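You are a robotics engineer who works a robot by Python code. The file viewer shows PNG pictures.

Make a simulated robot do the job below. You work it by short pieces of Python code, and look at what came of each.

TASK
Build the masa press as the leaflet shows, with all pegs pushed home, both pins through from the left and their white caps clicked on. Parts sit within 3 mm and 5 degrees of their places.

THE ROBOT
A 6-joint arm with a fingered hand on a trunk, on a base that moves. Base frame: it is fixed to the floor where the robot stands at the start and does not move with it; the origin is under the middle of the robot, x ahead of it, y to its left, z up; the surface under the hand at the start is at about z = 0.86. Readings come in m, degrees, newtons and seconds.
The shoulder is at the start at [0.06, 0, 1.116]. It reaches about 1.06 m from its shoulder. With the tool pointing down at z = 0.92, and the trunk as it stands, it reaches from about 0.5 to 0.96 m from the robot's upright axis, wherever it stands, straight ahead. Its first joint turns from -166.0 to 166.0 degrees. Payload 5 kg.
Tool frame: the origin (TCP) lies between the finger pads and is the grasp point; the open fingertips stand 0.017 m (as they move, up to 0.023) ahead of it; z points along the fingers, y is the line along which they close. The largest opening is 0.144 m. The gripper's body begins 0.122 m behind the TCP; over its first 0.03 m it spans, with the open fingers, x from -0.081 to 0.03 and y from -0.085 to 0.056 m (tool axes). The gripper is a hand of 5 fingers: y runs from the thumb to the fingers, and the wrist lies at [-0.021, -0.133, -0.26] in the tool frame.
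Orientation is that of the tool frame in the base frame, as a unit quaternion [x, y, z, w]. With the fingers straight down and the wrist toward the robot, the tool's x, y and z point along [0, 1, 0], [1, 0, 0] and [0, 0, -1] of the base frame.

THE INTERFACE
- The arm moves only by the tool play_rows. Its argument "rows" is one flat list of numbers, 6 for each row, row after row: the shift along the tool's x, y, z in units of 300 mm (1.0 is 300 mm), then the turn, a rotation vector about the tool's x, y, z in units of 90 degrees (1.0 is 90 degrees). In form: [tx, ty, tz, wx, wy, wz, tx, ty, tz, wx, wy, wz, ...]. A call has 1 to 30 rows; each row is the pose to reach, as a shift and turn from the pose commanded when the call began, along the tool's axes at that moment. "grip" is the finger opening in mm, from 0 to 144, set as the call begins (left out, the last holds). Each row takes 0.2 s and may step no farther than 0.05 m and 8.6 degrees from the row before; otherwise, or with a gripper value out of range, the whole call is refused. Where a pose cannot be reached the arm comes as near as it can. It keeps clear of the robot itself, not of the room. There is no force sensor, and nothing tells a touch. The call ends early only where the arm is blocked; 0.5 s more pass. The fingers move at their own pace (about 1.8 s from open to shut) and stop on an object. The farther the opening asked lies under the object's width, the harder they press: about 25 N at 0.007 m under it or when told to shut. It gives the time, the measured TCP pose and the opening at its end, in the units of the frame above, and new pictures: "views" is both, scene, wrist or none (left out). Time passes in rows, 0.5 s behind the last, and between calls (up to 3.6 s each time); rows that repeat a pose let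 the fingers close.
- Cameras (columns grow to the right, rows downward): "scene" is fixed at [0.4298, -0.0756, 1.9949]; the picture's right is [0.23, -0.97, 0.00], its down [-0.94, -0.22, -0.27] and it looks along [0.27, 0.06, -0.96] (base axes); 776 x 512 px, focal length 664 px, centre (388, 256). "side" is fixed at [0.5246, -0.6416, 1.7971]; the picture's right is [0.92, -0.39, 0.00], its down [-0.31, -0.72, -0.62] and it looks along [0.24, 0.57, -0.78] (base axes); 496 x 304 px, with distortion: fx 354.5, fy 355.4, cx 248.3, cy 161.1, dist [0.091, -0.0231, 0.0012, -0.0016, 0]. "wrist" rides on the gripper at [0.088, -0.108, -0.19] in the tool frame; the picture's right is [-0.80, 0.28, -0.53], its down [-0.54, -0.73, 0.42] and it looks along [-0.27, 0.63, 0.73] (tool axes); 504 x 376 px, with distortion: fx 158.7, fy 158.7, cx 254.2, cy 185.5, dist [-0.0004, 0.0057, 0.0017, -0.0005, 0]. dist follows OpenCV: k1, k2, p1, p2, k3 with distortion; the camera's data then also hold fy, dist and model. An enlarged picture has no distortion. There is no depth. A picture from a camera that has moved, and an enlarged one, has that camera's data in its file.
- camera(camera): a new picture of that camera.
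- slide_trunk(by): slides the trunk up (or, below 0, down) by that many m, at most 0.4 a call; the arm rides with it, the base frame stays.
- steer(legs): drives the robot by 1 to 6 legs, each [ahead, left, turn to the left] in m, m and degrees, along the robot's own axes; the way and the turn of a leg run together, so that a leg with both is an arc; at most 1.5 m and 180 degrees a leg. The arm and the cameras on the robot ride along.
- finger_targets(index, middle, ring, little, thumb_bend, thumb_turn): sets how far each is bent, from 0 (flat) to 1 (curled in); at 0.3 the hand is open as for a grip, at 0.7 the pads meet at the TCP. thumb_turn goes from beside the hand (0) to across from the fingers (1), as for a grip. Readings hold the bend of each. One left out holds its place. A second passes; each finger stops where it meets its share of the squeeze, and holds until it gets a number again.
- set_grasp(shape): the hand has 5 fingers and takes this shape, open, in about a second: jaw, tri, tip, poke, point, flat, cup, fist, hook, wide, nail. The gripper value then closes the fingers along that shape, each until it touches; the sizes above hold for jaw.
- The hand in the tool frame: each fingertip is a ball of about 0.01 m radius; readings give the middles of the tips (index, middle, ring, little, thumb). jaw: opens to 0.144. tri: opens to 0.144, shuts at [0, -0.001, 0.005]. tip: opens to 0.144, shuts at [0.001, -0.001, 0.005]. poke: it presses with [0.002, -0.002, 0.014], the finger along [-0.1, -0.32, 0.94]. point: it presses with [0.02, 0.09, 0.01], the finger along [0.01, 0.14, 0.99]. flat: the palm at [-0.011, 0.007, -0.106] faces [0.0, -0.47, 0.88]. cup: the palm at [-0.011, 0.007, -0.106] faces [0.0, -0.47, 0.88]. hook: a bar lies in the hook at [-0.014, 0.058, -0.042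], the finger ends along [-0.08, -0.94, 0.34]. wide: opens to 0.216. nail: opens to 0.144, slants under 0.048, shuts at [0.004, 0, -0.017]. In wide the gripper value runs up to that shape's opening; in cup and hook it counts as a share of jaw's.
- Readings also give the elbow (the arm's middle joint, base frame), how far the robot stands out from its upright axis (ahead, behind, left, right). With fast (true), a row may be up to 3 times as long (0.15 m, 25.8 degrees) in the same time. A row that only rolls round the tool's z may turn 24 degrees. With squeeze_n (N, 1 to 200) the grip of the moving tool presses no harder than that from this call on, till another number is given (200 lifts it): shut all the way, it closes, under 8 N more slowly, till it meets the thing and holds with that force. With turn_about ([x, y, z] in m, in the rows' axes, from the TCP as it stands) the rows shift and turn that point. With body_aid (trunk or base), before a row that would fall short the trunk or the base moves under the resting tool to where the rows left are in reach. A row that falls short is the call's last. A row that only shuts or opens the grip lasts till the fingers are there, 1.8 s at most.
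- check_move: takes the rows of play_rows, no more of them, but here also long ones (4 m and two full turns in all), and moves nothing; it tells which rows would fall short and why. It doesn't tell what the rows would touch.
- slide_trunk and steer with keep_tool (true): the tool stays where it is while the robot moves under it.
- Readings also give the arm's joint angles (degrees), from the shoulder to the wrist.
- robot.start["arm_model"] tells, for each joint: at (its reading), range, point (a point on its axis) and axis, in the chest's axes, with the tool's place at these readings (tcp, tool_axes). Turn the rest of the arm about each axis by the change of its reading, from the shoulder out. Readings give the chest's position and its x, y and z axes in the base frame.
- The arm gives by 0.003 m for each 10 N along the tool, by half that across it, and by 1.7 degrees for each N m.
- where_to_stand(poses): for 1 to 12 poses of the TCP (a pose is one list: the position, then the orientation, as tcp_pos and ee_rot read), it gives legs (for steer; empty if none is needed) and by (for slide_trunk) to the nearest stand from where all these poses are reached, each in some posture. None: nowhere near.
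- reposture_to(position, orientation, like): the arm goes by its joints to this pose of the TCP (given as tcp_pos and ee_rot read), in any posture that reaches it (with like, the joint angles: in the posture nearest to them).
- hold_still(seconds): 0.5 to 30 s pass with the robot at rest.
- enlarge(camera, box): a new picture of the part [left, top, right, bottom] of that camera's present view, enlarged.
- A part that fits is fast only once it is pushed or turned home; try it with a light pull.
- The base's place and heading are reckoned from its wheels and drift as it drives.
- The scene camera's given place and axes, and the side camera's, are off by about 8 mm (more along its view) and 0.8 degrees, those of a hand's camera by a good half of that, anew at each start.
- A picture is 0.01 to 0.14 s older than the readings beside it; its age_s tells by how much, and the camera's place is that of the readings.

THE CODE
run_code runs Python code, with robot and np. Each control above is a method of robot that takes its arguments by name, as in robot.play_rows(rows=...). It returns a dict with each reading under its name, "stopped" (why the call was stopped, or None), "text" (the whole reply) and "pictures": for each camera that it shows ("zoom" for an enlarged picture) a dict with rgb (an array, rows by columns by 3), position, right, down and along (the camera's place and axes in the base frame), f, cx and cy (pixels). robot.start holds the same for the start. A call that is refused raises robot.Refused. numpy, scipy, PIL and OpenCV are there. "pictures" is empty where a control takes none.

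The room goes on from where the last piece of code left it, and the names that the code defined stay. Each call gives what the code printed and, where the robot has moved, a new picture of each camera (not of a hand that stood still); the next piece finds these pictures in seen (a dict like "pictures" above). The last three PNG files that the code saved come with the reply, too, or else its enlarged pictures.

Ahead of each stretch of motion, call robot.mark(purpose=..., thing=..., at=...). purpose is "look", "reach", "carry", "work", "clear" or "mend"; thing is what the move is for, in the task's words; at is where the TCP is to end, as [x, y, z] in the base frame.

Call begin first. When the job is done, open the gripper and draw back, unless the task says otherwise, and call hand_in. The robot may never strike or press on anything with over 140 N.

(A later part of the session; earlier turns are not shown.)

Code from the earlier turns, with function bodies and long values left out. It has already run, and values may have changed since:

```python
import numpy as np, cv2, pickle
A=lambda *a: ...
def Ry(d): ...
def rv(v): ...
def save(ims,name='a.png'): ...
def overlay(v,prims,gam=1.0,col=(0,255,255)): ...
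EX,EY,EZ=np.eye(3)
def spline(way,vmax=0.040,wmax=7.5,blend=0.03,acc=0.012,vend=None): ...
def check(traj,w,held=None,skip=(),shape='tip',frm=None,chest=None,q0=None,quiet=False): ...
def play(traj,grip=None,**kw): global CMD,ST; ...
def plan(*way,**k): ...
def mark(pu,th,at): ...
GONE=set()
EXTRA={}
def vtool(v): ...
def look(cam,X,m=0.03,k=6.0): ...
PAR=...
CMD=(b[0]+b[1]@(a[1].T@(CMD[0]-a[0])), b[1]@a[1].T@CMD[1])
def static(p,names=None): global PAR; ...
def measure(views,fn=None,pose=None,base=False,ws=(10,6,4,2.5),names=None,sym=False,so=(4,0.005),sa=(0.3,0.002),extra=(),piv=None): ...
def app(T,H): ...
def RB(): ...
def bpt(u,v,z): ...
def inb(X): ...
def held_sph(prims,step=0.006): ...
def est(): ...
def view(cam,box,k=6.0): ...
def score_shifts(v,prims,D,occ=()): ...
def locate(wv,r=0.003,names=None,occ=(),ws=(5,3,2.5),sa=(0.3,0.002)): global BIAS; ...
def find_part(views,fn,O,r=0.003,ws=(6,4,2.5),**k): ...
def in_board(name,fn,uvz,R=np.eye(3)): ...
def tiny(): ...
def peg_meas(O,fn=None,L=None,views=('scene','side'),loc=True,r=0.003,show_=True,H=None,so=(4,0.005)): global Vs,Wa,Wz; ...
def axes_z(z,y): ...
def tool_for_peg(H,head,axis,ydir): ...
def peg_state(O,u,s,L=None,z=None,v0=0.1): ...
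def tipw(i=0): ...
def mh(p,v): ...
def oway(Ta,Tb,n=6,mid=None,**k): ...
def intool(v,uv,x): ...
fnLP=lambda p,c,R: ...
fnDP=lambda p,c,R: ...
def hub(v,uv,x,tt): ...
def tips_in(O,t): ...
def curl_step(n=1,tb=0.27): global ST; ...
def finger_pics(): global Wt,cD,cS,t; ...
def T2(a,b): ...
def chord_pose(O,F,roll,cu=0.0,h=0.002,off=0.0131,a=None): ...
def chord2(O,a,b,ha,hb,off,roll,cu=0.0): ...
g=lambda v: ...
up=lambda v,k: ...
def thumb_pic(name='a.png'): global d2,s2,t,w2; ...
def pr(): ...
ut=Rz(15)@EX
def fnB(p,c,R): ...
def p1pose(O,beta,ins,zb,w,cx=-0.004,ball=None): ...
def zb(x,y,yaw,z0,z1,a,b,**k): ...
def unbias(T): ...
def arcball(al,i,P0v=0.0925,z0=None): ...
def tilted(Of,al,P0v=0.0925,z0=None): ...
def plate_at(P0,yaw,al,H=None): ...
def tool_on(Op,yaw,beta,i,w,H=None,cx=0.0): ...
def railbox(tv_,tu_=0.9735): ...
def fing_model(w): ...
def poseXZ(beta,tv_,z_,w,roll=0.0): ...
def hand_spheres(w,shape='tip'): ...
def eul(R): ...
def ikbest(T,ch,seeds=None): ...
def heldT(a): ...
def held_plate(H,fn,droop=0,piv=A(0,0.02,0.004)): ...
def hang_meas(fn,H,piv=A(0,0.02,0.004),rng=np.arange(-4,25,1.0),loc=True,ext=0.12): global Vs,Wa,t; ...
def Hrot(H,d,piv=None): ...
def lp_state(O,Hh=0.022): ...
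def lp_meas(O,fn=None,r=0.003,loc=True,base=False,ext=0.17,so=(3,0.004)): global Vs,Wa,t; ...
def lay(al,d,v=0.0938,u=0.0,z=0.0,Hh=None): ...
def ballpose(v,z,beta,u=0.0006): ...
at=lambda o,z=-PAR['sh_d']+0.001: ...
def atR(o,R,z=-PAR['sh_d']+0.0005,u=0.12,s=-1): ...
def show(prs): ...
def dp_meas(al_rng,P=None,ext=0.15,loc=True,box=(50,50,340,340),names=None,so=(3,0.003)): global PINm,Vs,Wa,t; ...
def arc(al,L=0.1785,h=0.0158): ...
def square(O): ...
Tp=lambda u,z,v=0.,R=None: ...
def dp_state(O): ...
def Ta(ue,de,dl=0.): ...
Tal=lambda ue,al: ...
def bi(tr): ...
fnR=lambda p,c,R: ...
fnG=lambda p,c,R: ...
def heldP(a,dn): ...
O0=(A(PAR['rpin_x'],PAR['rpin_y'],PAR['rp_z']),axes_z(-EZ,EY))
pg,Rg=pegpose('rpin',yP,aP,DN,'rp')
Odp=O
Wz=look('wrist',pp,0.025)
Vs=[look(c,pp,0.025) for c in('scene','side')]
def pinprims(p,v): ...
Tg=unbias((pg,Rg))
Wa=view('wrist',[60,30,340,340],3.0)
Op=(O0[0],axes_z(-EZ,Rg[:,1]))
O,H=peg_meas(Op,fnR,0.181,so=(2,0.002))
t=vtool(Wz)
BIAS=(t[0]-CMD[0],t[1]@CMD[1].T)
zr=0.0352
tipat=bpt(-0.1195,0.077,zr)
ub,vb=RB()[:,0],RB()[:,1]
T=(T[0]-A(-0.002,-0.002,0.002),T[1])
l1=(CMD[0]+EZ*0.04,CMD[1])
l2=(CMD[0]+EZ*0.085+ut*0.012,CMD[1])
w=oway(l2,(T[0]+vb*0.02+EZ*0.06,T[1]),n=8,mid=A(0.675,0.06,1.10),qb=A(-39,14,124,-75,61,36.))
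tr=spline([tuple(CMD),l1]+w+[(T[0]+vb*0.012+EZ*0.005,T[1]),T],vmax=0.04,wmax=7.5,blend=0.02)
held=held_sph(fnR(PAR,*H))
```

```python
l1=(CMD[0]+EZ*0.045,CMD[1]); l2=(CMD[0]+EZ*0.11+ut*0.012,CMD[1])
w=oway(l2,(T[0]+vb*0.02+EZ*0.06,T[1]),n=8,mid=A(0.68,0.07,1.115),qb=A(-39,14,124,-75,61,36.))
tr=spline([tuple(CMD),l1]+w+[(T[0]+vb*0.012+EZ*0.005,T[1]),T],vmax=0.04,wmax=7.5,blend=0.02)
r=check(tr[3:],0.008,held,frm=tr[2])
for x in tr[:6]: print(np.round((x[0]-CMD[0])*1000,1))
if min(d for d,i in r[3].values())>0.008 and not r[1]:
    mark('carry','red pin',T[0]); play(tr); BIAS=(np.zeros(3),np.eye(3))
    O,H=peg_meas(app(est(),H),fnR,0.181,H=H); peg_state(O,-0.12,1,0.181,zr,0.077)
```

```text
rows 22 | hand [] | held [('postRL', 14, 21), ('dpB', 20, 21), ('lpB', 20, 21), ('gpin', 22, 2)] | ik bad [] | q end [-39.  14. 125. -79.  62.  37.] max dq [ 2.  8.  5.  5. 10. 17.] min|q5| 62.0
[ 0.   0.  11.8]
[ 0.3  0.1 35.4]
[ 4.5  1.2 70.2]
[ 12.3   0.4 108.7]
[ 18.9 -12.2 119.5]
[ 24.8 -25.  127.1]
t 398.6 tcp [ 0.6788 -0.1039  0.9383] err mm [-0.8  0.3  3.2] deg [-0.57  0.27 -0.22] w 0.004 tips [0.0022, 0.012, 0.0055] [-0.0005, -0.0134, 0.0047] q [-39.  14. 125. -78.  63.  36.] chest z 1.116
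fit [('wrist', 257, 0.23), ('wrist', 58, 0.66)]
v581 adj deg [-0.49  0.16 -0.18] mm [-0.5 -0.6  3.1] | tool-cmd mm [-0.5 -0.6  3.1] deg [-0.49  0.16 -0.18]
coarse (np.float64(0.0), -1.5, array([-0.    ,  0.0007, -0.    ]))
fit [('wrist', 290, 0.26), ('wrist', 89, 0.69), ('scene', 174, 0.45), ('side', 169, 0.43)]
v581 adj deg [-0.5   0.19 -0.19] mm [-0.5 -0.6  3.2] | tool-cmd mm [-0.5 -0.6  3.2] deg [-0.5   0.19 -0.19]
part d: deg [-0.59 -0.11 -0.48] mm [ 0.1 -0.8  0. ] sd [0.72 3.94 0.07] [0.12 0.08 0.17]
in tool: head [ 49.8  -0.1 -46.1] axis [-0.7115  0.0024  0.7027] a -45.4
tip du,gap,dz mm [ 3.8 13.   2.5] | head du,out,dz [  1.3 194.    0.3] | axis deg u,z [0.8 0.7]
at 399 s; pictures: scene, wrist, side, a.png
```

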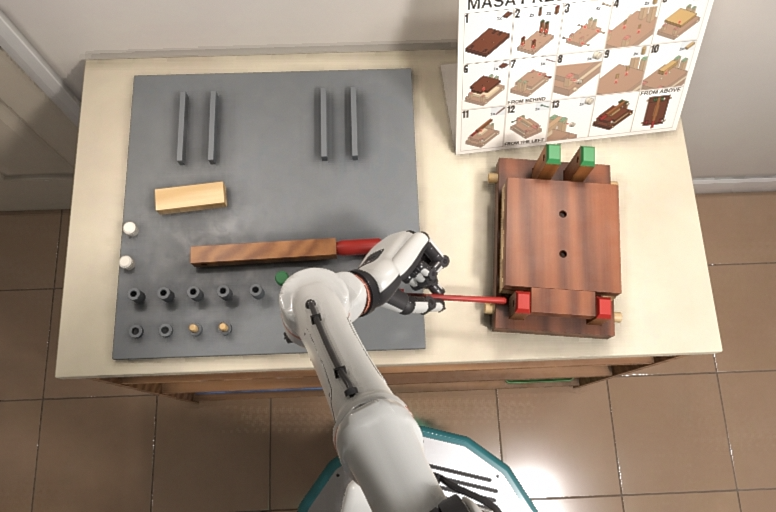

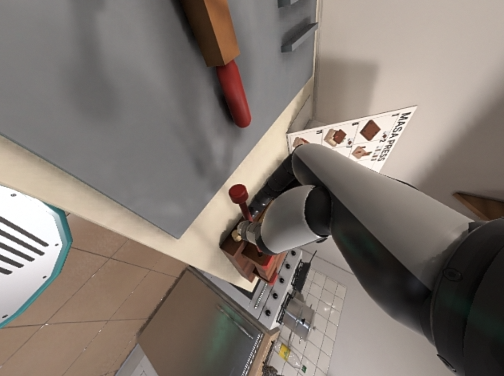

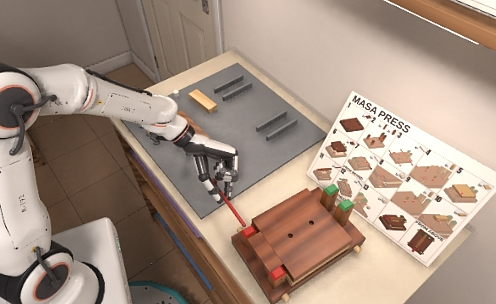

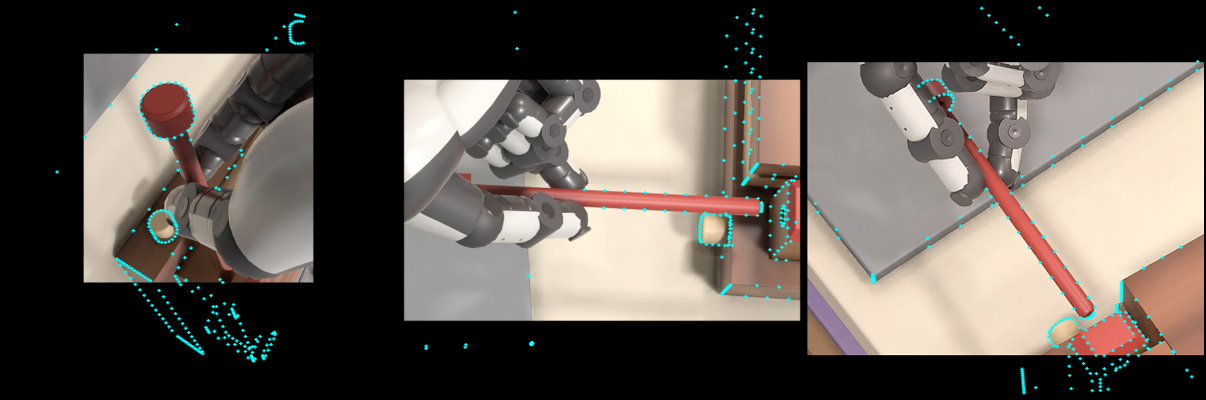

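```python
def pin_to(O,gap,u,z,v0,L,rot=0.4,s=1):
    ax=-s*RB()[:,1]; tip=O[0]+O[1][:,2]*L; w=np.cross(O[1][:,2],ax); M=rv(w) if np.degrees(np.linalg.norm(w))>rot else np.eye(3)
    return (M@(CMD[0]-tip)+bpt(u,s*(v0+gap),z),M@CMD[1])
def pin_meas(O,fn,L,u,z,v0,H=None):
    global Vs,Wz
    pts=[O[0],O[0]+O[1][:,2]*L]; c=bpt(u,v0,z); Vs=[look(k,pts+[c],0.03,k=6) for k in('scene','side')]
    O=find_part(Vs,fn,O,r=0.003,ws=(5,3,2.5),so=(2,0.003),piv=O[0]+O[1][:,2]*0.07); peg_state(O,u,1,L,z,v0)
    pr=static(PAR)+fn(PAR,*O); save([overlay(v.around(c,0.022,400),pr,0.8) for v in Vs]+[v.around(c,0.022,400).rgb for v in Vs],'a.png'); return O
def moved(O,T0): 
    M=CMD[1]@T0[1].T; return (M@(O[0]-T0[0])+CMD[0],M@O[1])
t=vtool(Wz); BIAS=(t[0]-CMD[0],t[1]@CMD[1].T)
T0=tuple(CMD); T=pin_to(O,0.003,-0.1196,zr,0.077,0.181); mark('carry','red pin',T[0]); play(spline([T0,T],vmax=0.005,acc=0.004))
O=pin_meas(moved(O,T0),fnR,0.181,-0.12,zr,0.077)
```

```text
t 399.5 tcp [ 0.6768 -0.1158  0.9367] err mm [-2.6 -1.5  2.7] deg [-0.66  0.25 -0.06] w 0.0042 tips [0.0022, 0.012, 0.0055] [0.0007, -0.0129, 0.0037] q [-38.  13. 126. -78.  62.  36.] chest z 1.116
fit [('scene', 218, 0.52), ('side', 186, 0.37)]
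part d: deg [-1.48 -0.24 -0.22] mm [-0.6  0.5  1.1] sd [0.87 1.98 0.21] [0.16 0.28 0.43]
tip du,gap,dz mm [-1.   3.7  4. ] | head du,out,dz [ -0.3 184.7  -0.7] | axis deg u,z [-0.2  1.5]
at 400 s; pictures: scene, wrist, side, a.png
```

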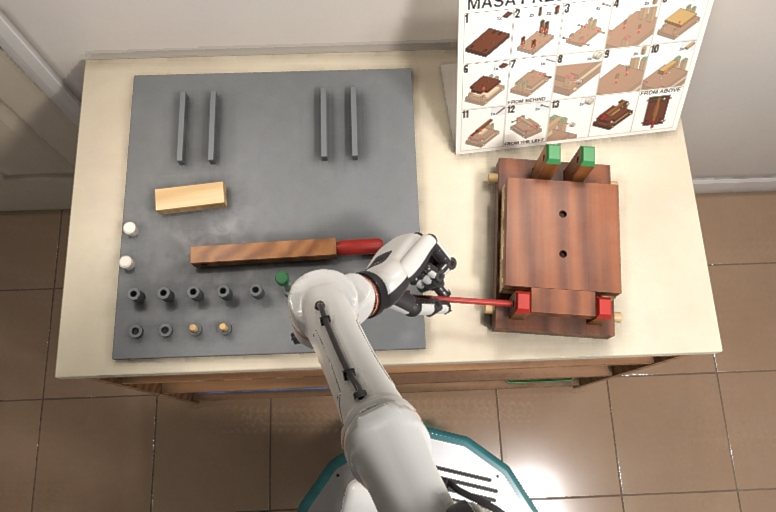

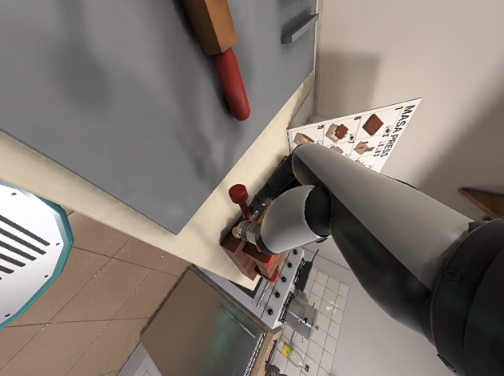

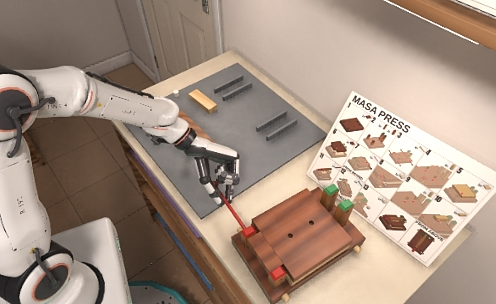

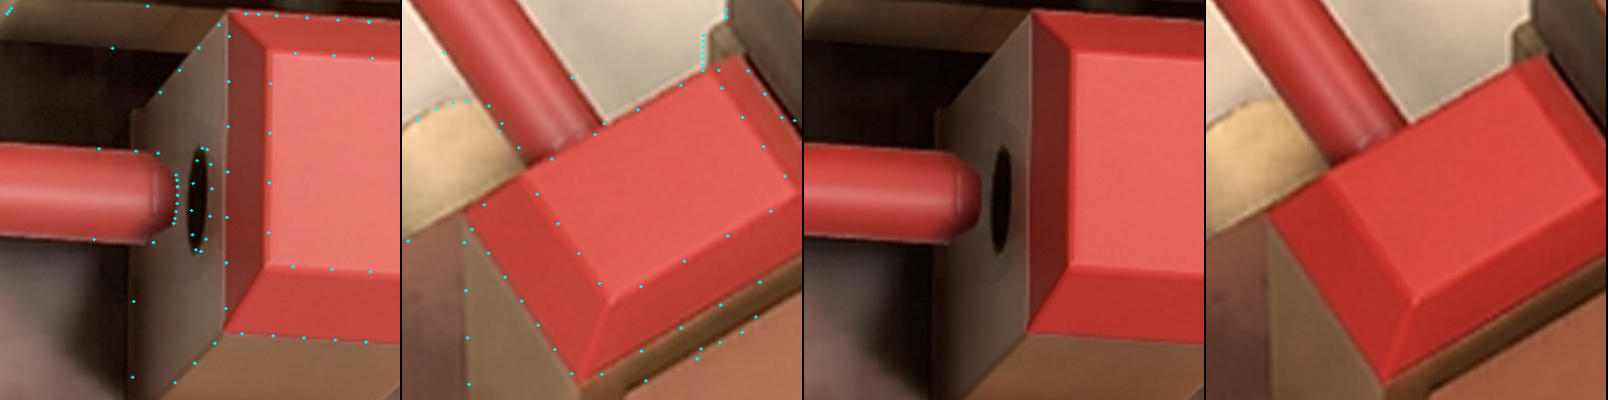

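```python
O,H=peg_meas(O,fnR,0.181,H=H,so=(2,0.003)); peg_state(O,-0.12,1,0.181,zr,0.077)
c=bpt(-0.12,0.08,zr); v=look('wrist',c,0.05,k=6)
save([overlay(Wz.around(O[0]+O[1][:,2]*0.09,0.075,600),static(PAR)+fnR(PAR,*O),0.6),v.around(c,0.05,600).rgb],'a.png')
```

```text
fit [('wrist', 243, 0.28), ('wrist', 59, 0.37)]
v587 adj deg [-0.16  0.03  0.3 ] mm [-0.6 -0.   0.3] | tool-cmd mm [-1.1 -0.6  3.4] deg [-0.65  0.22  0.12]
coarse (np.float64(0.0), 0, array([-0., -0., -0.]))
fit [('wrist', 275, 0.27), ('wrist', 90, 0.44), ('scene', 184, 0.48), ('side', 167, 0.35)]
v587 adj deg [-0.17  0.09  0.29] mm [-0.6  0.   0.3] | tool-cmd mm [-1.  -0.6  3.5] deg [-0.66  0.28  0.1 ]
part d: deg [-0.05 -0.01 -0.18] mm [-0.3  0.   0.4] sd [0.44 1.97 0.08] [0.14 0.12 0.36]
in tool: head [ 49.7  -0.3 -46.2] axis [-0.7115 -0.0005  0.7026] a -45.4
tip du,gap,dz mm [-0.2  3.2  1.1] | head du,out,dz [ -0.6 184.2   0.4] | axis deg u,z [0.1 0.2]
at 400 s; pictures: a.png
```

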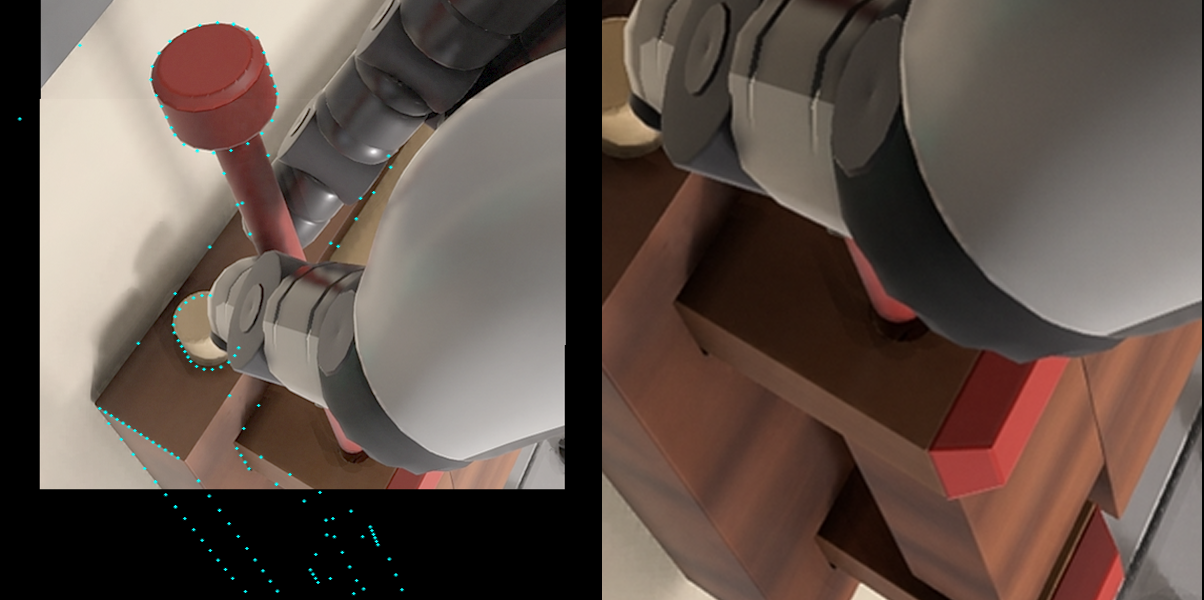

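```python
Wz.masks=[]; vv=Wz.around(c,0.016,700); vv.masks=[]
im=(255*(vv.rgb/255.)**0.55).astype(np.uint8).copy()
import cv2
th=np.linspace(0,2*np.pi,40)
def ring(cen,ax,r): R=axes_z(ax,EZ); return cen+r*(np.outer(np.cos(th),R[:,0])+np.outer(np.sin(th),R[:,1]))
tip=O[0]+O[1][:,2]*0.181
print([m for m in dir(vv) if not m.startswith('_')])
def pj(v,X):
    r=v.proj(X); return r[0] if isinstance(r,tuple) else r
for X,col in((ring(bpt(-0.12,0.077,0.0354),vb,0.00575),(0,255,255)),(ring(tip-O[1][:,2]*0.003,O[1][:,2],0.005),(255,255,0)),(ring(tip-O[1][:,2]*0.015,O[1][:,2],0.005),(255,255,0)),(ring(tip,O[1][:,2],0.003),(0,255,0)),(A([bpt(-0.12,0.077,0.0354+d) for d in np.arange(0.008,0.014,0.001)]),(255,0,255))):
    for p in pj(vv,X): cv2.circle(im,(int(round(p[0])),int(round(p[1]))),1,col,-1)
save([im],'a.png')
```

```text
['R0', 'adj', 'around', 'cam', 'crop', 'cx', 'cy', 'f', 'masks', 'name', 'onplane', 'onz', 'p0', 'pose', 'proj', 'ray', 'rgb', 'tool']
at 400 s; pictures: a.png
```

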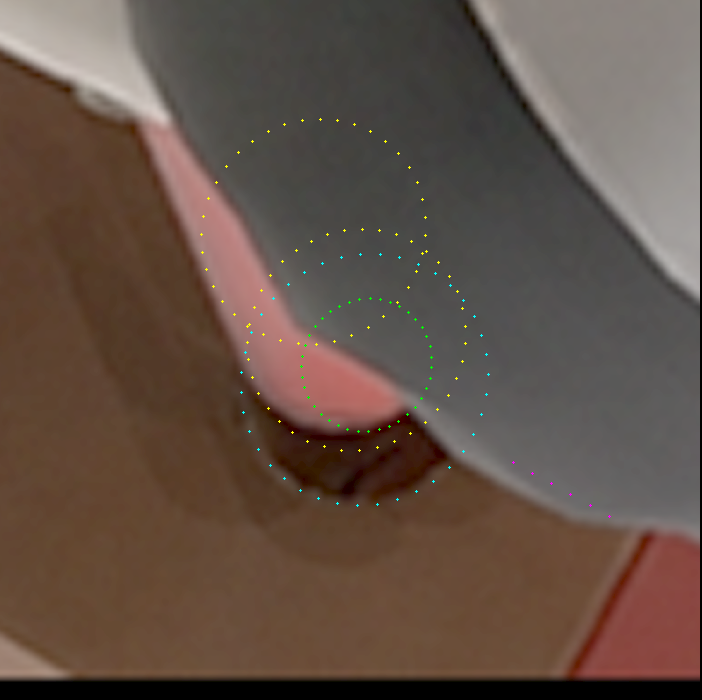

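```python
T0=tuple(CMD); p=CMD[0]+ub*0.0005-EZ*0.0005; R_=CMD[1]
tr=spline([T0,(p-vb*0.003,R_),(p-vb*0.022+ub*0.0005,R_)],vmax=0.005,acc=0.003)
tr+= [(p-vb*d+ub*0.0006,R_) for d in(0.025,0.028,0.031,0.034,0.037)]
mark('work','red pin',tr[-1][0]); play(tr)
O,H=peg_meas(moved(O,T0),fnR,0.181,H=H,so=(2,0.003),r=0.004); peg_state(O,-0.12,1,0.181,zr,0.077)
def dp_check():
    global Odp,Vd
    cs=[Odp[0]+Odp[1]@A(a,b,0) for a in(-.14,.095) for b in(-.095,.095)]
    Vd=[look('scene',cs,0.04,k=5),look('side',cs,0.04,k=6)]
    Odp=find_part(Vd,fnDP,Odp,r=0.002,ws=(4,3,2.5),so=(1,0.002),names=[k for k in ['base']+list(EXTRA) if k!='dpB'],base=True); print('DP',np.round(inb(Odp[0])*1000,1),eul(RB().T@Odp[1])); in_board('dpB',fnDP,inb(Odp[0]),RB().T@Odp[1])
dp_check()
```

```text
t 402.0 tcp [ 0.6848 -0.1538  0.9348] err mm [-1.6 -3.1  1.3] deg [-0.68  0.28  0.02] w 0.0042 tips [0.0022, 0.012, 0.0055] [0.0007, -0.0129, 0.0037] q [-33.  11. 129. -80.  58.  36.] chest z 1.1159
fit [('wrist', 212, 0.29), ('wrist', 73, 0.75)]
v592 adj deg [0.06 0.19 0.07] mm [ 0.2 -1.1 -0.8] | tool-cmd mm [-0.9 -1.7  2.7] deg [-0.59  0.42  0.19]
coarse (np.float64(0.0), 0, array([0.   , 0.001, 0.   ]))
fit [('wrist', 242, 0.3), ('wrist', 102, 0.5), ('scene', 225, 0.52), ('side', 200, 0.45)]
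v592 adj deg [0.03 0.2  0.07] mm [ 0.2 -0.9 -0.6] | tool-cmd mm [-0.9 -1.5  2.8] deg [-0.62  0.42  0.19]
part d: deg [0.08 0.01 0.24] mm [-0.1 -0.1 -0.1] sd [0.57 1.97 0.15] [0.16 0.19 0.51]
in tool: head [ 50.3  -0.5 -46.6] axis [-0.711   0.0041  0.7032] a -45.3
tip du,gap,dz mm [  1.5 -34.1  -0.7] | head du,out,dz [  0.  146.9  -0.8] | axis deg u,z [0.5 0. ]
fit [('scene', 670, 0.49), ('side', 687, 0.43)]
base moved mm/deg [-0.03  0.05 -0.02]
part d: deg [0.09 0.07 0.01] mm [-0.  -0.  -0.3] sd [0.1  0.06 0.02] [0.04 0.04 0.11]
DP [ 2.  -1.4 47.7] [-0.14  0.09 -0.02]
at 402 s; pictures: scene, wrist, side, a.png
```

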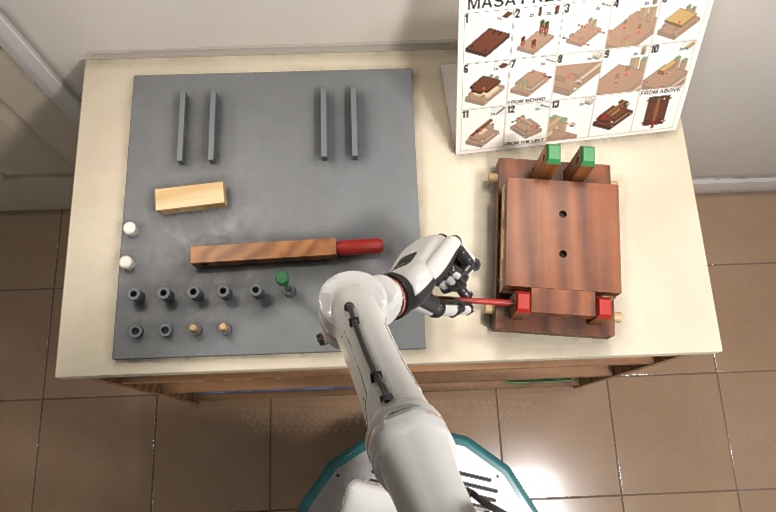

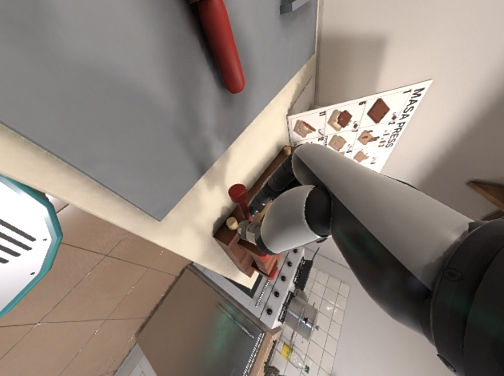

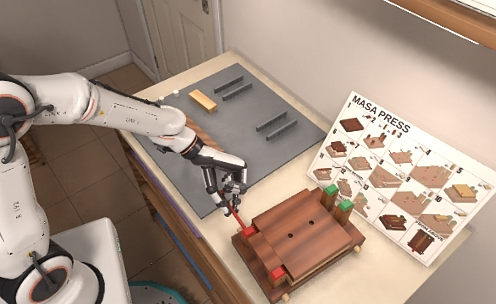

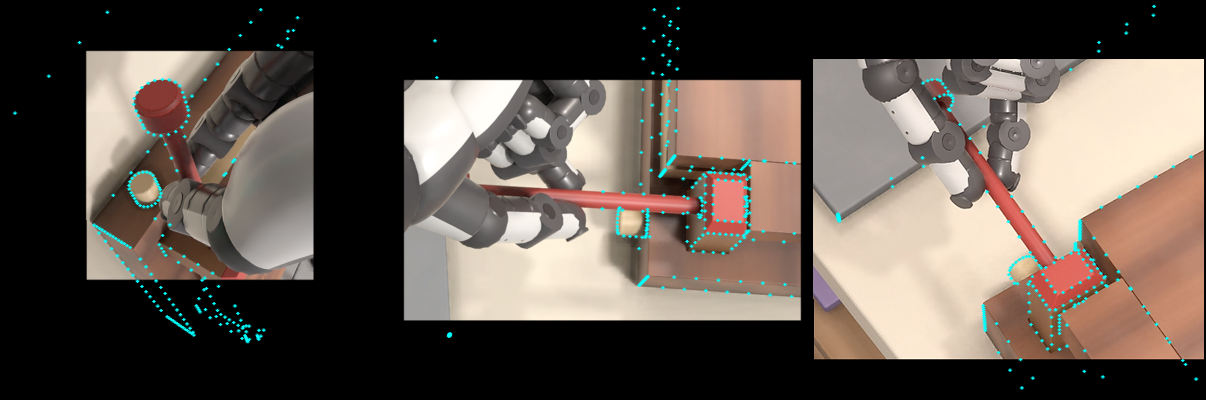

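```python
t=vtool(Wz); BIAS=(t[0]-CMD[0],t[1]@CMD[1].T)
T0=tuple(CMD); T=(CMD[0]-vb*0.038+ub*0.0008+EZ*0.0003,CMD[1]); tr=spline([T0,T],vmax=0.007,acc=0.003); r=check(bi(tr),0.028)
mark('work','red pin',T[0]); play(tr)
O,H=peg_meas(moved(O,T0),fnR,0.181,H=H,so=(2,0.003),r=0.004); peg_state(O,-0.12,1,0.181,zr,0.077); dp_check()
```

```text
rows 8 | hand [('lpB', 10, 7), ('dpB', 11, 7), ('base', 20, 7), ('postRL', 28, 7)] | held [] | ik bad [] | q end [-28.  10. 131. -82.  54.  36.] max dq [1. 0. 0. 0. 1. 0.] min|q5| 54.0
t 403.9 tcp [ 0.692  -0.1913  0.9363] err mm [-1.3 -3.3  2.5] deg [-0.68  0.28  0.02] w 0.0042 tips [0.0022, 0.012, 0.0055] [0.0007, -0.0129, 0.0037] q [-28.  10. 131. -82.  54.  36.] chest z 1.116
fit [('wrist', 214, 0.34), ('wrist', 84, 0.7)]
v598 adj deg [-0.02 -0.06 -0.02] mm [-0.   0.1  0.2] | tool-cmd mm [-1.  -1.4  3. ] deg [-0.64  0.36  0.17]
coarse (np.float64(-1.5), 1.5, array([0.   , 0.   , 0.002]))
fit [('wrist', 246, 0.36), ('wrist', 115, 0.74), ('scene', 171, 0.6), ('side', 185, 0.43)]
v598 adj deg [-0.02 -0.06 -0.01] mm [-0.1  0.2  0.3] | tool-cmd mm [-1.  -1.3  3.1] deg [-0.64  0.36  0.17]
part d: deg [1.73 0.27 0.35] mm [-0.2  0.1 -1.6] sd [0.68 1.98 0.21] [0.23 0.18 0.67]
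in tool: head [ 50.    0.2 -46.8] axis [-0.7098 -0.0081  0.7043] a -45.2
tip du,gap,dz mm [  0.8 -72.    0.4] | head du,out,dz [  1.6 109.   -0.1] | axis deg u,z [-0.2  0.1]
fit [('scene', 607, 0.52), ('side', 684, 0.43)]
base moved mm/deg [ 0.05 -0.06  0.01]
part d: deg [0.07 0.03 0.  ] mm [ 0.  -0.  -0.3] sd [0.1  0.06 0.02] [0.04 0.04 0.11]
DP [ 2.  -1.4 47.7] [-0.15  0.11  0.06]
at 404 s; pictures: scene, wrist, side, a.png
```

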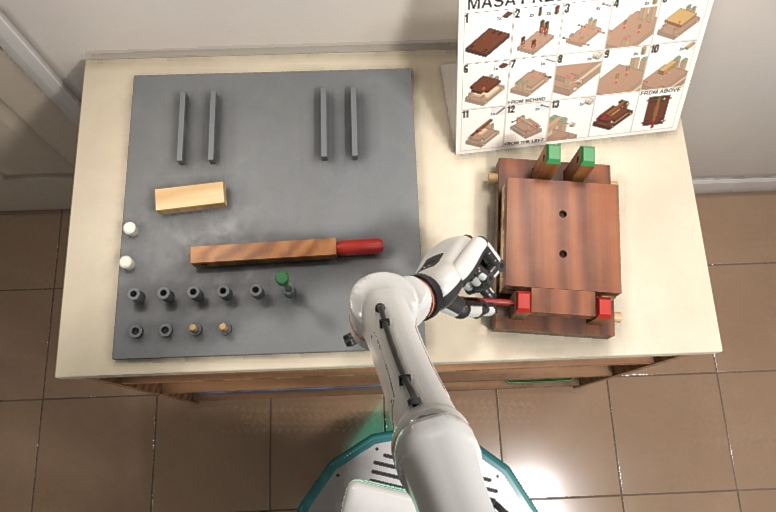

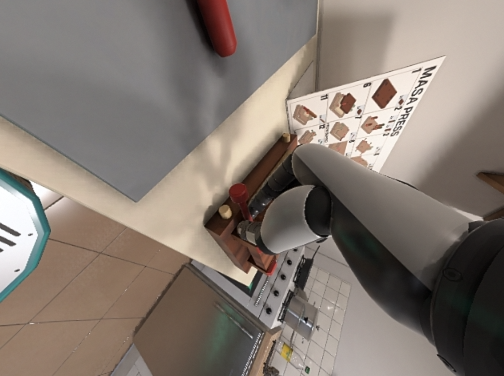

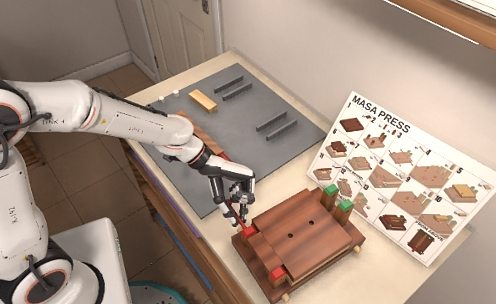

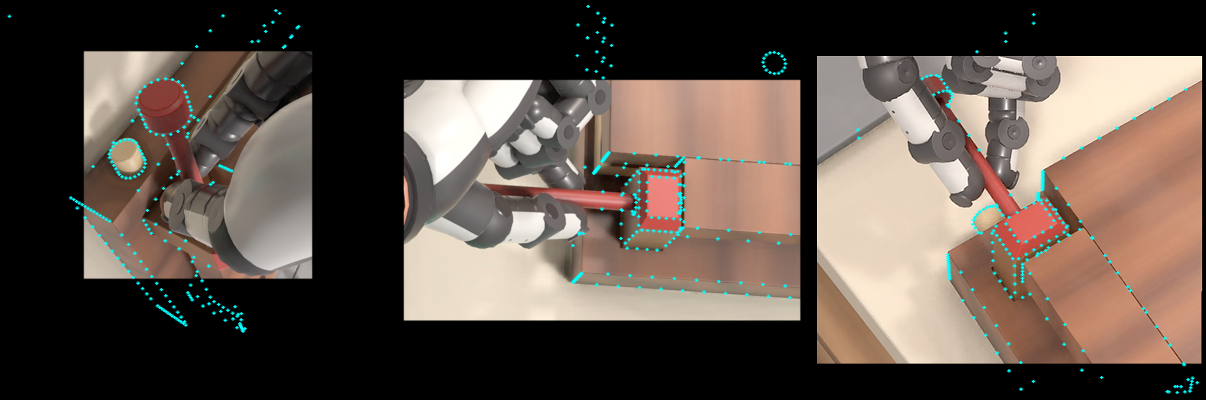

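```python
t=vtool(Wz); BIAS=(t[0]-CMD[0],t[1]@CMD[1].T); Opin=O
mark('work','red pin',CMD[0]+vb*0.085)
play([CMD,(CMD[0]+vb*0.004,CMD[1])],grip=36,squeeze_n=200)
off=tipw(0)-CMD[0]; R_=CMD[1]
at=lambda vh,du=0.0012:bpt(-0.12+du,vh+0.0095,zr)+R_[:,1]*0.001-off
a=at(0.186+0.010); back=CMD[0]+vb*((a-CMD[0])@vb+0.004)
tr=plan((back,R_),(a+vb*0.004,R_),(at(0.189),R_),vmax=0.02,acc=0.008,blend=0.006)
EXTRA['pinR']=lambda p:fnR(p,*Opin); r=check(bi(tr),0.036); del EXTRA['pinR']
if r[2].get('pinR',(1,0))[0]>0.001:
    play(tr)
    Wa=view('wrist',[60,30,340,340],3.0); t=locate([Wa],r=0.003); BIAS=(t[0]-CMD[0],t[1]@CMD[1].T)
    Vs=[look(k,[Opin[0],Opin[0]-vb*0.11],0.03,k=6) for k in('scene','side')]
    Opin=find_part([Wa]+Vs,fnR,Opin,r=0.002,so=(0.5,0.002)); peg_state(Opin,-0.12,1,0.181,zr,0.077)
    print('index - head',np.round(RB().T@(tipw(0)-Opin[0])*1000,1))
    save([overlay(v.around(Opin[0],0.04,400),fnR(PAR,*Opin),0.8) for v in [Wa]+Vs],'a.png')
```

```text
t 405.9 tcp [ 0.691  -0.1873  0.9363] err mm [-1.6 -3.2  2.5] deg [-0.77  0.35  0.  ] w 0.035 tips [-0.0002, 0.0288, 0.0061] [0.0002, -0.0294, 0.0036] q [-28.  10. 131. -82.  55.  36.] chest z 1.116
rows 9 | hand [('pinR', 4, 8), ('lpB', 17, 0), ('dpB', 18, 0), ('base', 22, 0)] | held [] | ik bad [] | q end [-41.  10. 129. -77.  64.  36.] max dq [2. 2. 2. 1. 2. 0.] min|q5| 55.0
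t 408.1 tcp [ 0.6501 -0.1094  0.945 ] err mm [-3.2 -1.2  1.7] deg [-0.62  0.16  0.15] w 0.035 tips [-0.0002, 0.0288, 0.0061] [0.0002, -0.0294, 0.0036] q [-41.  10. 129. -77.  64.  36.] chest z 1.116
fit [('wrist', 234, 0.32)]
v604 adj deg [-0.08 -0.25  0.02] mm [-2.   0.8 -0.1] | tool-cmd mm [-3.  -0.5  3. ] deg [-0.72  0.11  0.19]
coarse [-1.  -0.7 -1.3]
fit [('wrist', 247, 0.29), ('scene', 247, 0.64), ('side', 199, 0.47)]
v604 adj deg [-0.05 -0.29  0.03] mm [-2.   0.8 -0.3] | tool-cmd mm [-3.1 -0.6  2.8] deg [-0.69  0.08  0.2 ]
part d: deg [-0.4  -0.06  0.67] mm [-0.3 -0.2 -1. ] sd [0.35 0.5  0.12] [0.09 0.08 0.23]
tip du,gap,dz mm [  1.4 -72.6  -0.6] | head du,out,dz [  0.1 108.4  -2.4] | axis deg u,z [0.4 0.6]
index - head [ 0.2 14.2  2.1]
at 408 s; pictures: scene, wrist, side, a.png
```

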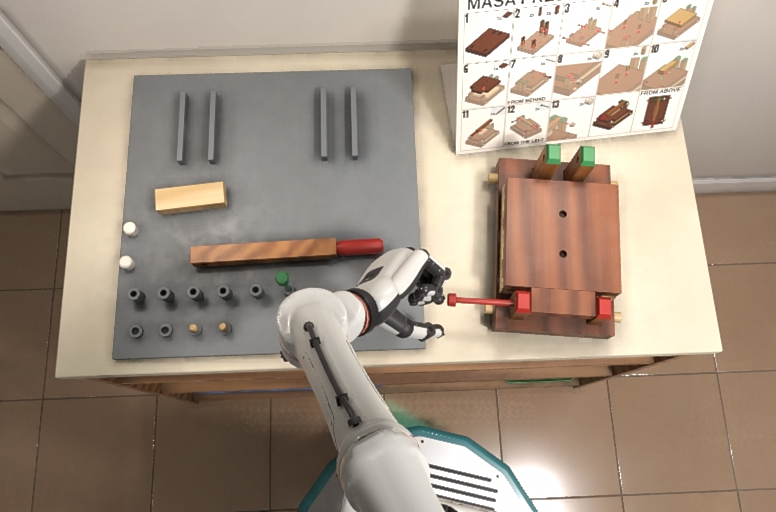

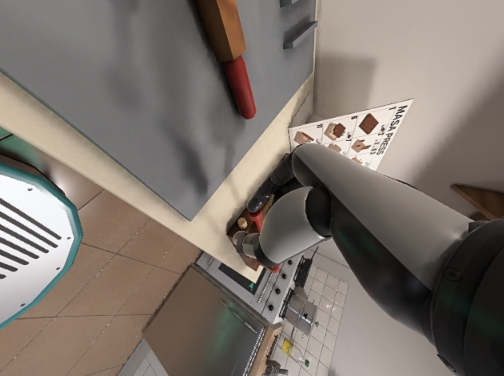

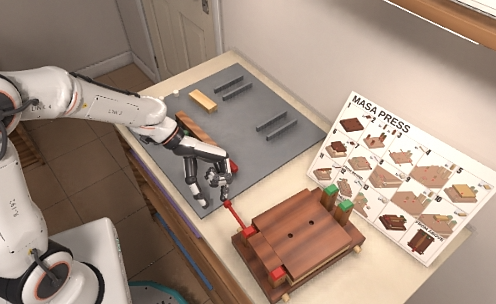

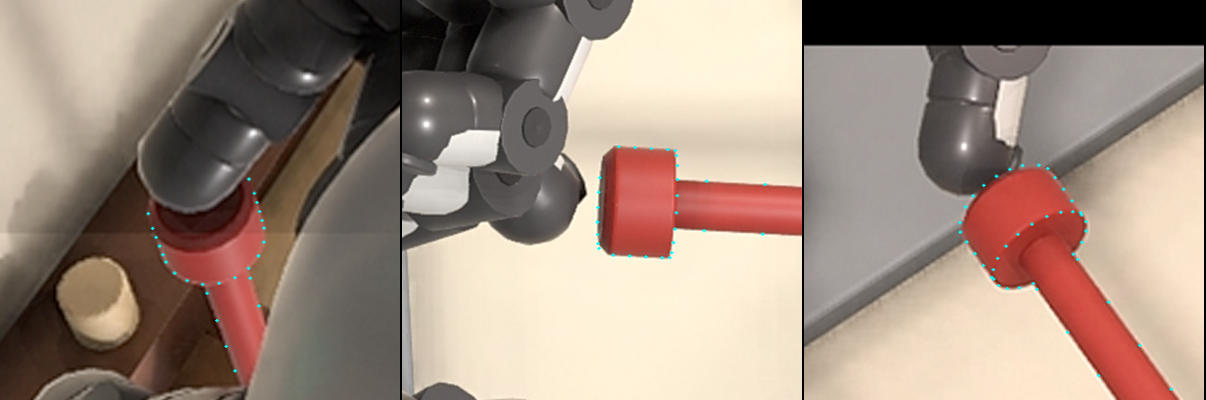

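```python
p=CMD[0].copy(); R_=CMD[1]; g=0.0030; vh0=0.1854
P=lambda vh,du=0.,dz=0.:(p-vb*(g+vh0-vh)+ub*du+EZ*dz,R_)
tr=spline([tuple(CMD),P(vh0,0,-0.0018),P(0.16,0.0005,-0.0008),P(0.134,0.001,0)],vmax=0.009,acc=0.003)+[P(v,0.001,0) for v in(0.1315,0.129,0.1265,0.124,0.1215)]
r=check(bi(tr),0.036); mark('work','red pin',tr[-1][0]); play(tr)
def head_check(vh,fn=fnR,u=-0.12,z=zr,L=0.181,v0=0.077,name=None):
    global Wa,t,BIAS,Vs,Opin
    Wa=view('wrist',[60,30,340,340],3.0); t=locate([Wa],r=0.003); BIAS=(t[0]-CMD[0],t[1]@CMD[1].T)
    c=bpt(u+0.0005,vh,z-0.0006); O=(c,axes_z(-RB()[:,1],EZ)); Vs=[look(k,[c,bpt(u,v0-L+0.07,z)],0.03,k=6) for k in('scene','side')]
    D=RB()[:,1]*np.arange(-0.004,0.012,0.0004)[:,None]; sc=sum(score_shifts(v,fn(PAR,*O),D,static(PAR)) for v in [Wa]+Vs); O=(c+D[sc.argmax()],O[1])
    Opin=measure([Wa]+Vs,fn,O,ws=(4,3,2.5),so=(0.5,0.001)); peg_state(Opin,u,1,L,z,v0)
    print('index - head',np.round(RB().T@(tipw(0)-Opin[0])*1000,1))
    pr=static(PAR)+fn(PAR,*Opin); save([overlay(v.around(Opin[0],0.035,400),pr,0.8) for v in [Wa]+Vs]+[v.around(bpt(u,-v0-0.005,z),0.025,400).rgb for v in Vs[1:]],'a.png')
head_check(0.1215); dp_check()
```

```text
rows 14 | hand [('pegLn', 36, 13), ('lpB', 38, 13), ('dpB', 39, 13), ('base', 39, 13)] | held [] | ik bad [] | q end [-32.   6. 134. -81.  58.  36.] max dq [1. 1. 1. 0. 1. 0.] min|q5| 58.0
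t 411.3 tcp [ 0.6636 -0.1776  0.9466] err mm [-1.4 -3.6  3.3] deg [-0.64  0.1   0.  ] w 0.035 tips [0.0005, 0.028, 0.0057] [0.0002, -0.0294, 0.0036] q [-32.   6. 134. -81.  57.  36.] chest z 1.116
fit [('wrist', 240, 0.24)]
v607 adj deg [0.17 0.17 0.03] mm [ 2.5 -1.4  0.6] | tool-cmd mm [-0.5 -1.9  3.6] deg [-0.56  0.28  0.22]
fit [('wrist', 256, 0.24), ('scene', 288, 0.61), ('side', 266, 0.48)]
v607 adj deg [0.16 0.19 0.03] mm [ 2.6 -1.4  0.7] | tool-cmd mm [-0.5 -1.9  3.7] deg [-0.57  0.3   0.22]
part d: deg [-0.16 -0.03  0.01] mm [ 0.5 -0.1 -0.2] sd [0.37 0.5  0.3 ] [0.11 0.08 0.2 ]
tip du,gap,dz mm [   1.  -139.1   -0.3] | head du,out,dz [ 1.  41.9 -0.8] | axis deg u,z [0.  0.2]
index - head [ 1.8 12.8  1.1]
fit [('scene', 660, 0.54), ('side', 683, 0.44)]
base moved mm/deg [-0.02  0.08 -0.01]
part d: deg [-0.03  0.    0.01] mm [-0.   0.  -0.3] sd [0.1  0.06 0.02] [0.04 0.04 0.11]
DP [ 2.  -1.5 47.8] [-0.12  0.12  0.03]
at 411 s; pictures: scene, wrist, side, a.png
```

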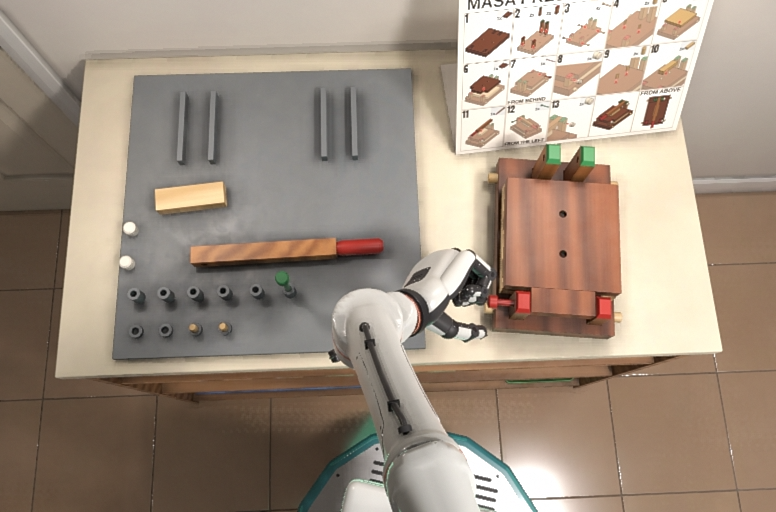

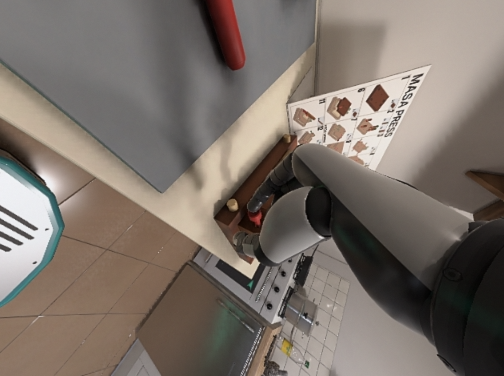

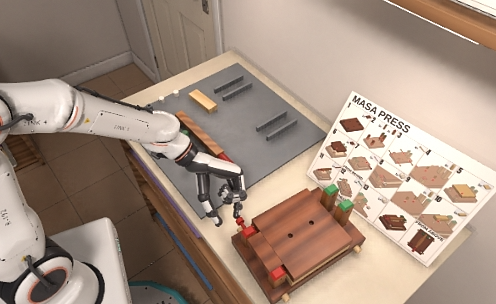

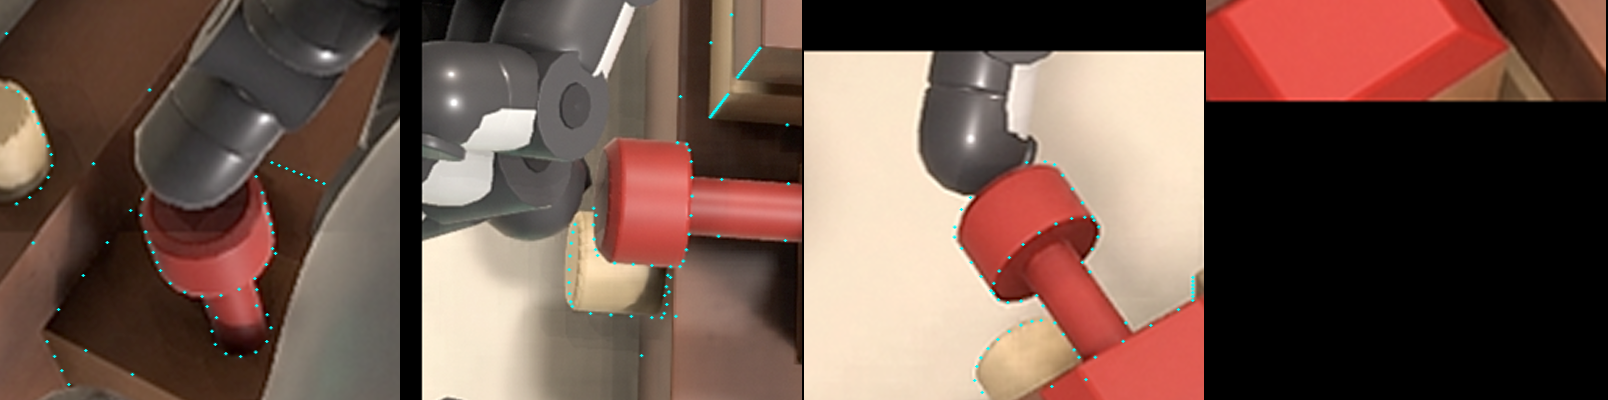

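```python
p=CMD[0].copy(); T=(p-vb*0.0325-ub*0.0008-EZ*0.0005,R_)
tr=spline([tuple(CMD),(p-vb*0.024-ub*0.0008-EZ*0.0005,R_)],vmax=0.006,acc=0.003); tr+=spline([tr[-1],T],vmax=0.003,acc=0.003)
r=check(bi(tr),0.036); mark('work','red pin',T[0]); play(tr)
head_check(0.091); dp_check()
c=bpt(-0.12,-0.083,zr); save([look(k,c,0.025).around(c,0.025,450).rgb for k in('scene','side')],'b.png')
```

```text
rows 10 | hand [('postRL', 13, 9), ('dpB', 13, 9), ('lpB', 17, 9), ('base', 25, 9)] | held [] | ik bad [] | q end [-27.   5. 136. -82.  54.  36.] max dq [1. 0. 0. 0. 1. 0.] min|q5| 54.0
t 413.4 tcp [ 0.6679 -0.2064  0.9465] err mm [-1.6 -0.2  3.7] deg [-0.63  0.26  0.38] w 0.0355 tips [0.0012, 0.0273, 0.0062] [0.0002, -0.0294, 0.0036] q [-28.   4. 136. -82.  54.  36.] chest z 1.116
fit [('wrist', 285, 0.3)]
v612 adj deg [-0.11 -0.03  0.1 ] mm [-0.1  3.3 -0.2] | tool-cmd mm [-0.6  1.4  3.4] deg [-0.66  0.26  0.32]
fit [('wrist', 285, 0.27), ('scene', 206, 0.79), ('side', 232, 0.63)]
v612 adj deg [-0.11 -0.06  0.11] mm [-0.1  3.2 -0.3] | tool-cmd mm [-0.6  1.3  3.3] deg [-0.67  0.22  0.33]
part d: deg [0.15 0.02 0.02] mm [ 0.7  0.1 -0.3] sd [0.48 0.5  0.48] [0.17 0.16 0.34]
tip du,gap,dz mm [   1.2 -168.2   -1.4] | head du,out,dz [ 1.2 12.8 -0.9] | axis deg u,z [ 0.  -0.1]
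index - head [ 0.4 12.8 -0.1]
fit [('scene', 563, 0.58), ('side', 683, 0.45)]
base moved mm/deg [ 0.05 -0.08  0.01]
part d: deg [ 0.04 -0.02  0.02] mm [ 0.  -0.1 -0.7] sd [0.1  0.07 0.03] [0.04 0.04 0.11]
DP [ 2.  -1.4 47.7] [-0.11  0.1   0.07]
at 413 s; pictures: scene, wrist, side, a.png, b.png
```

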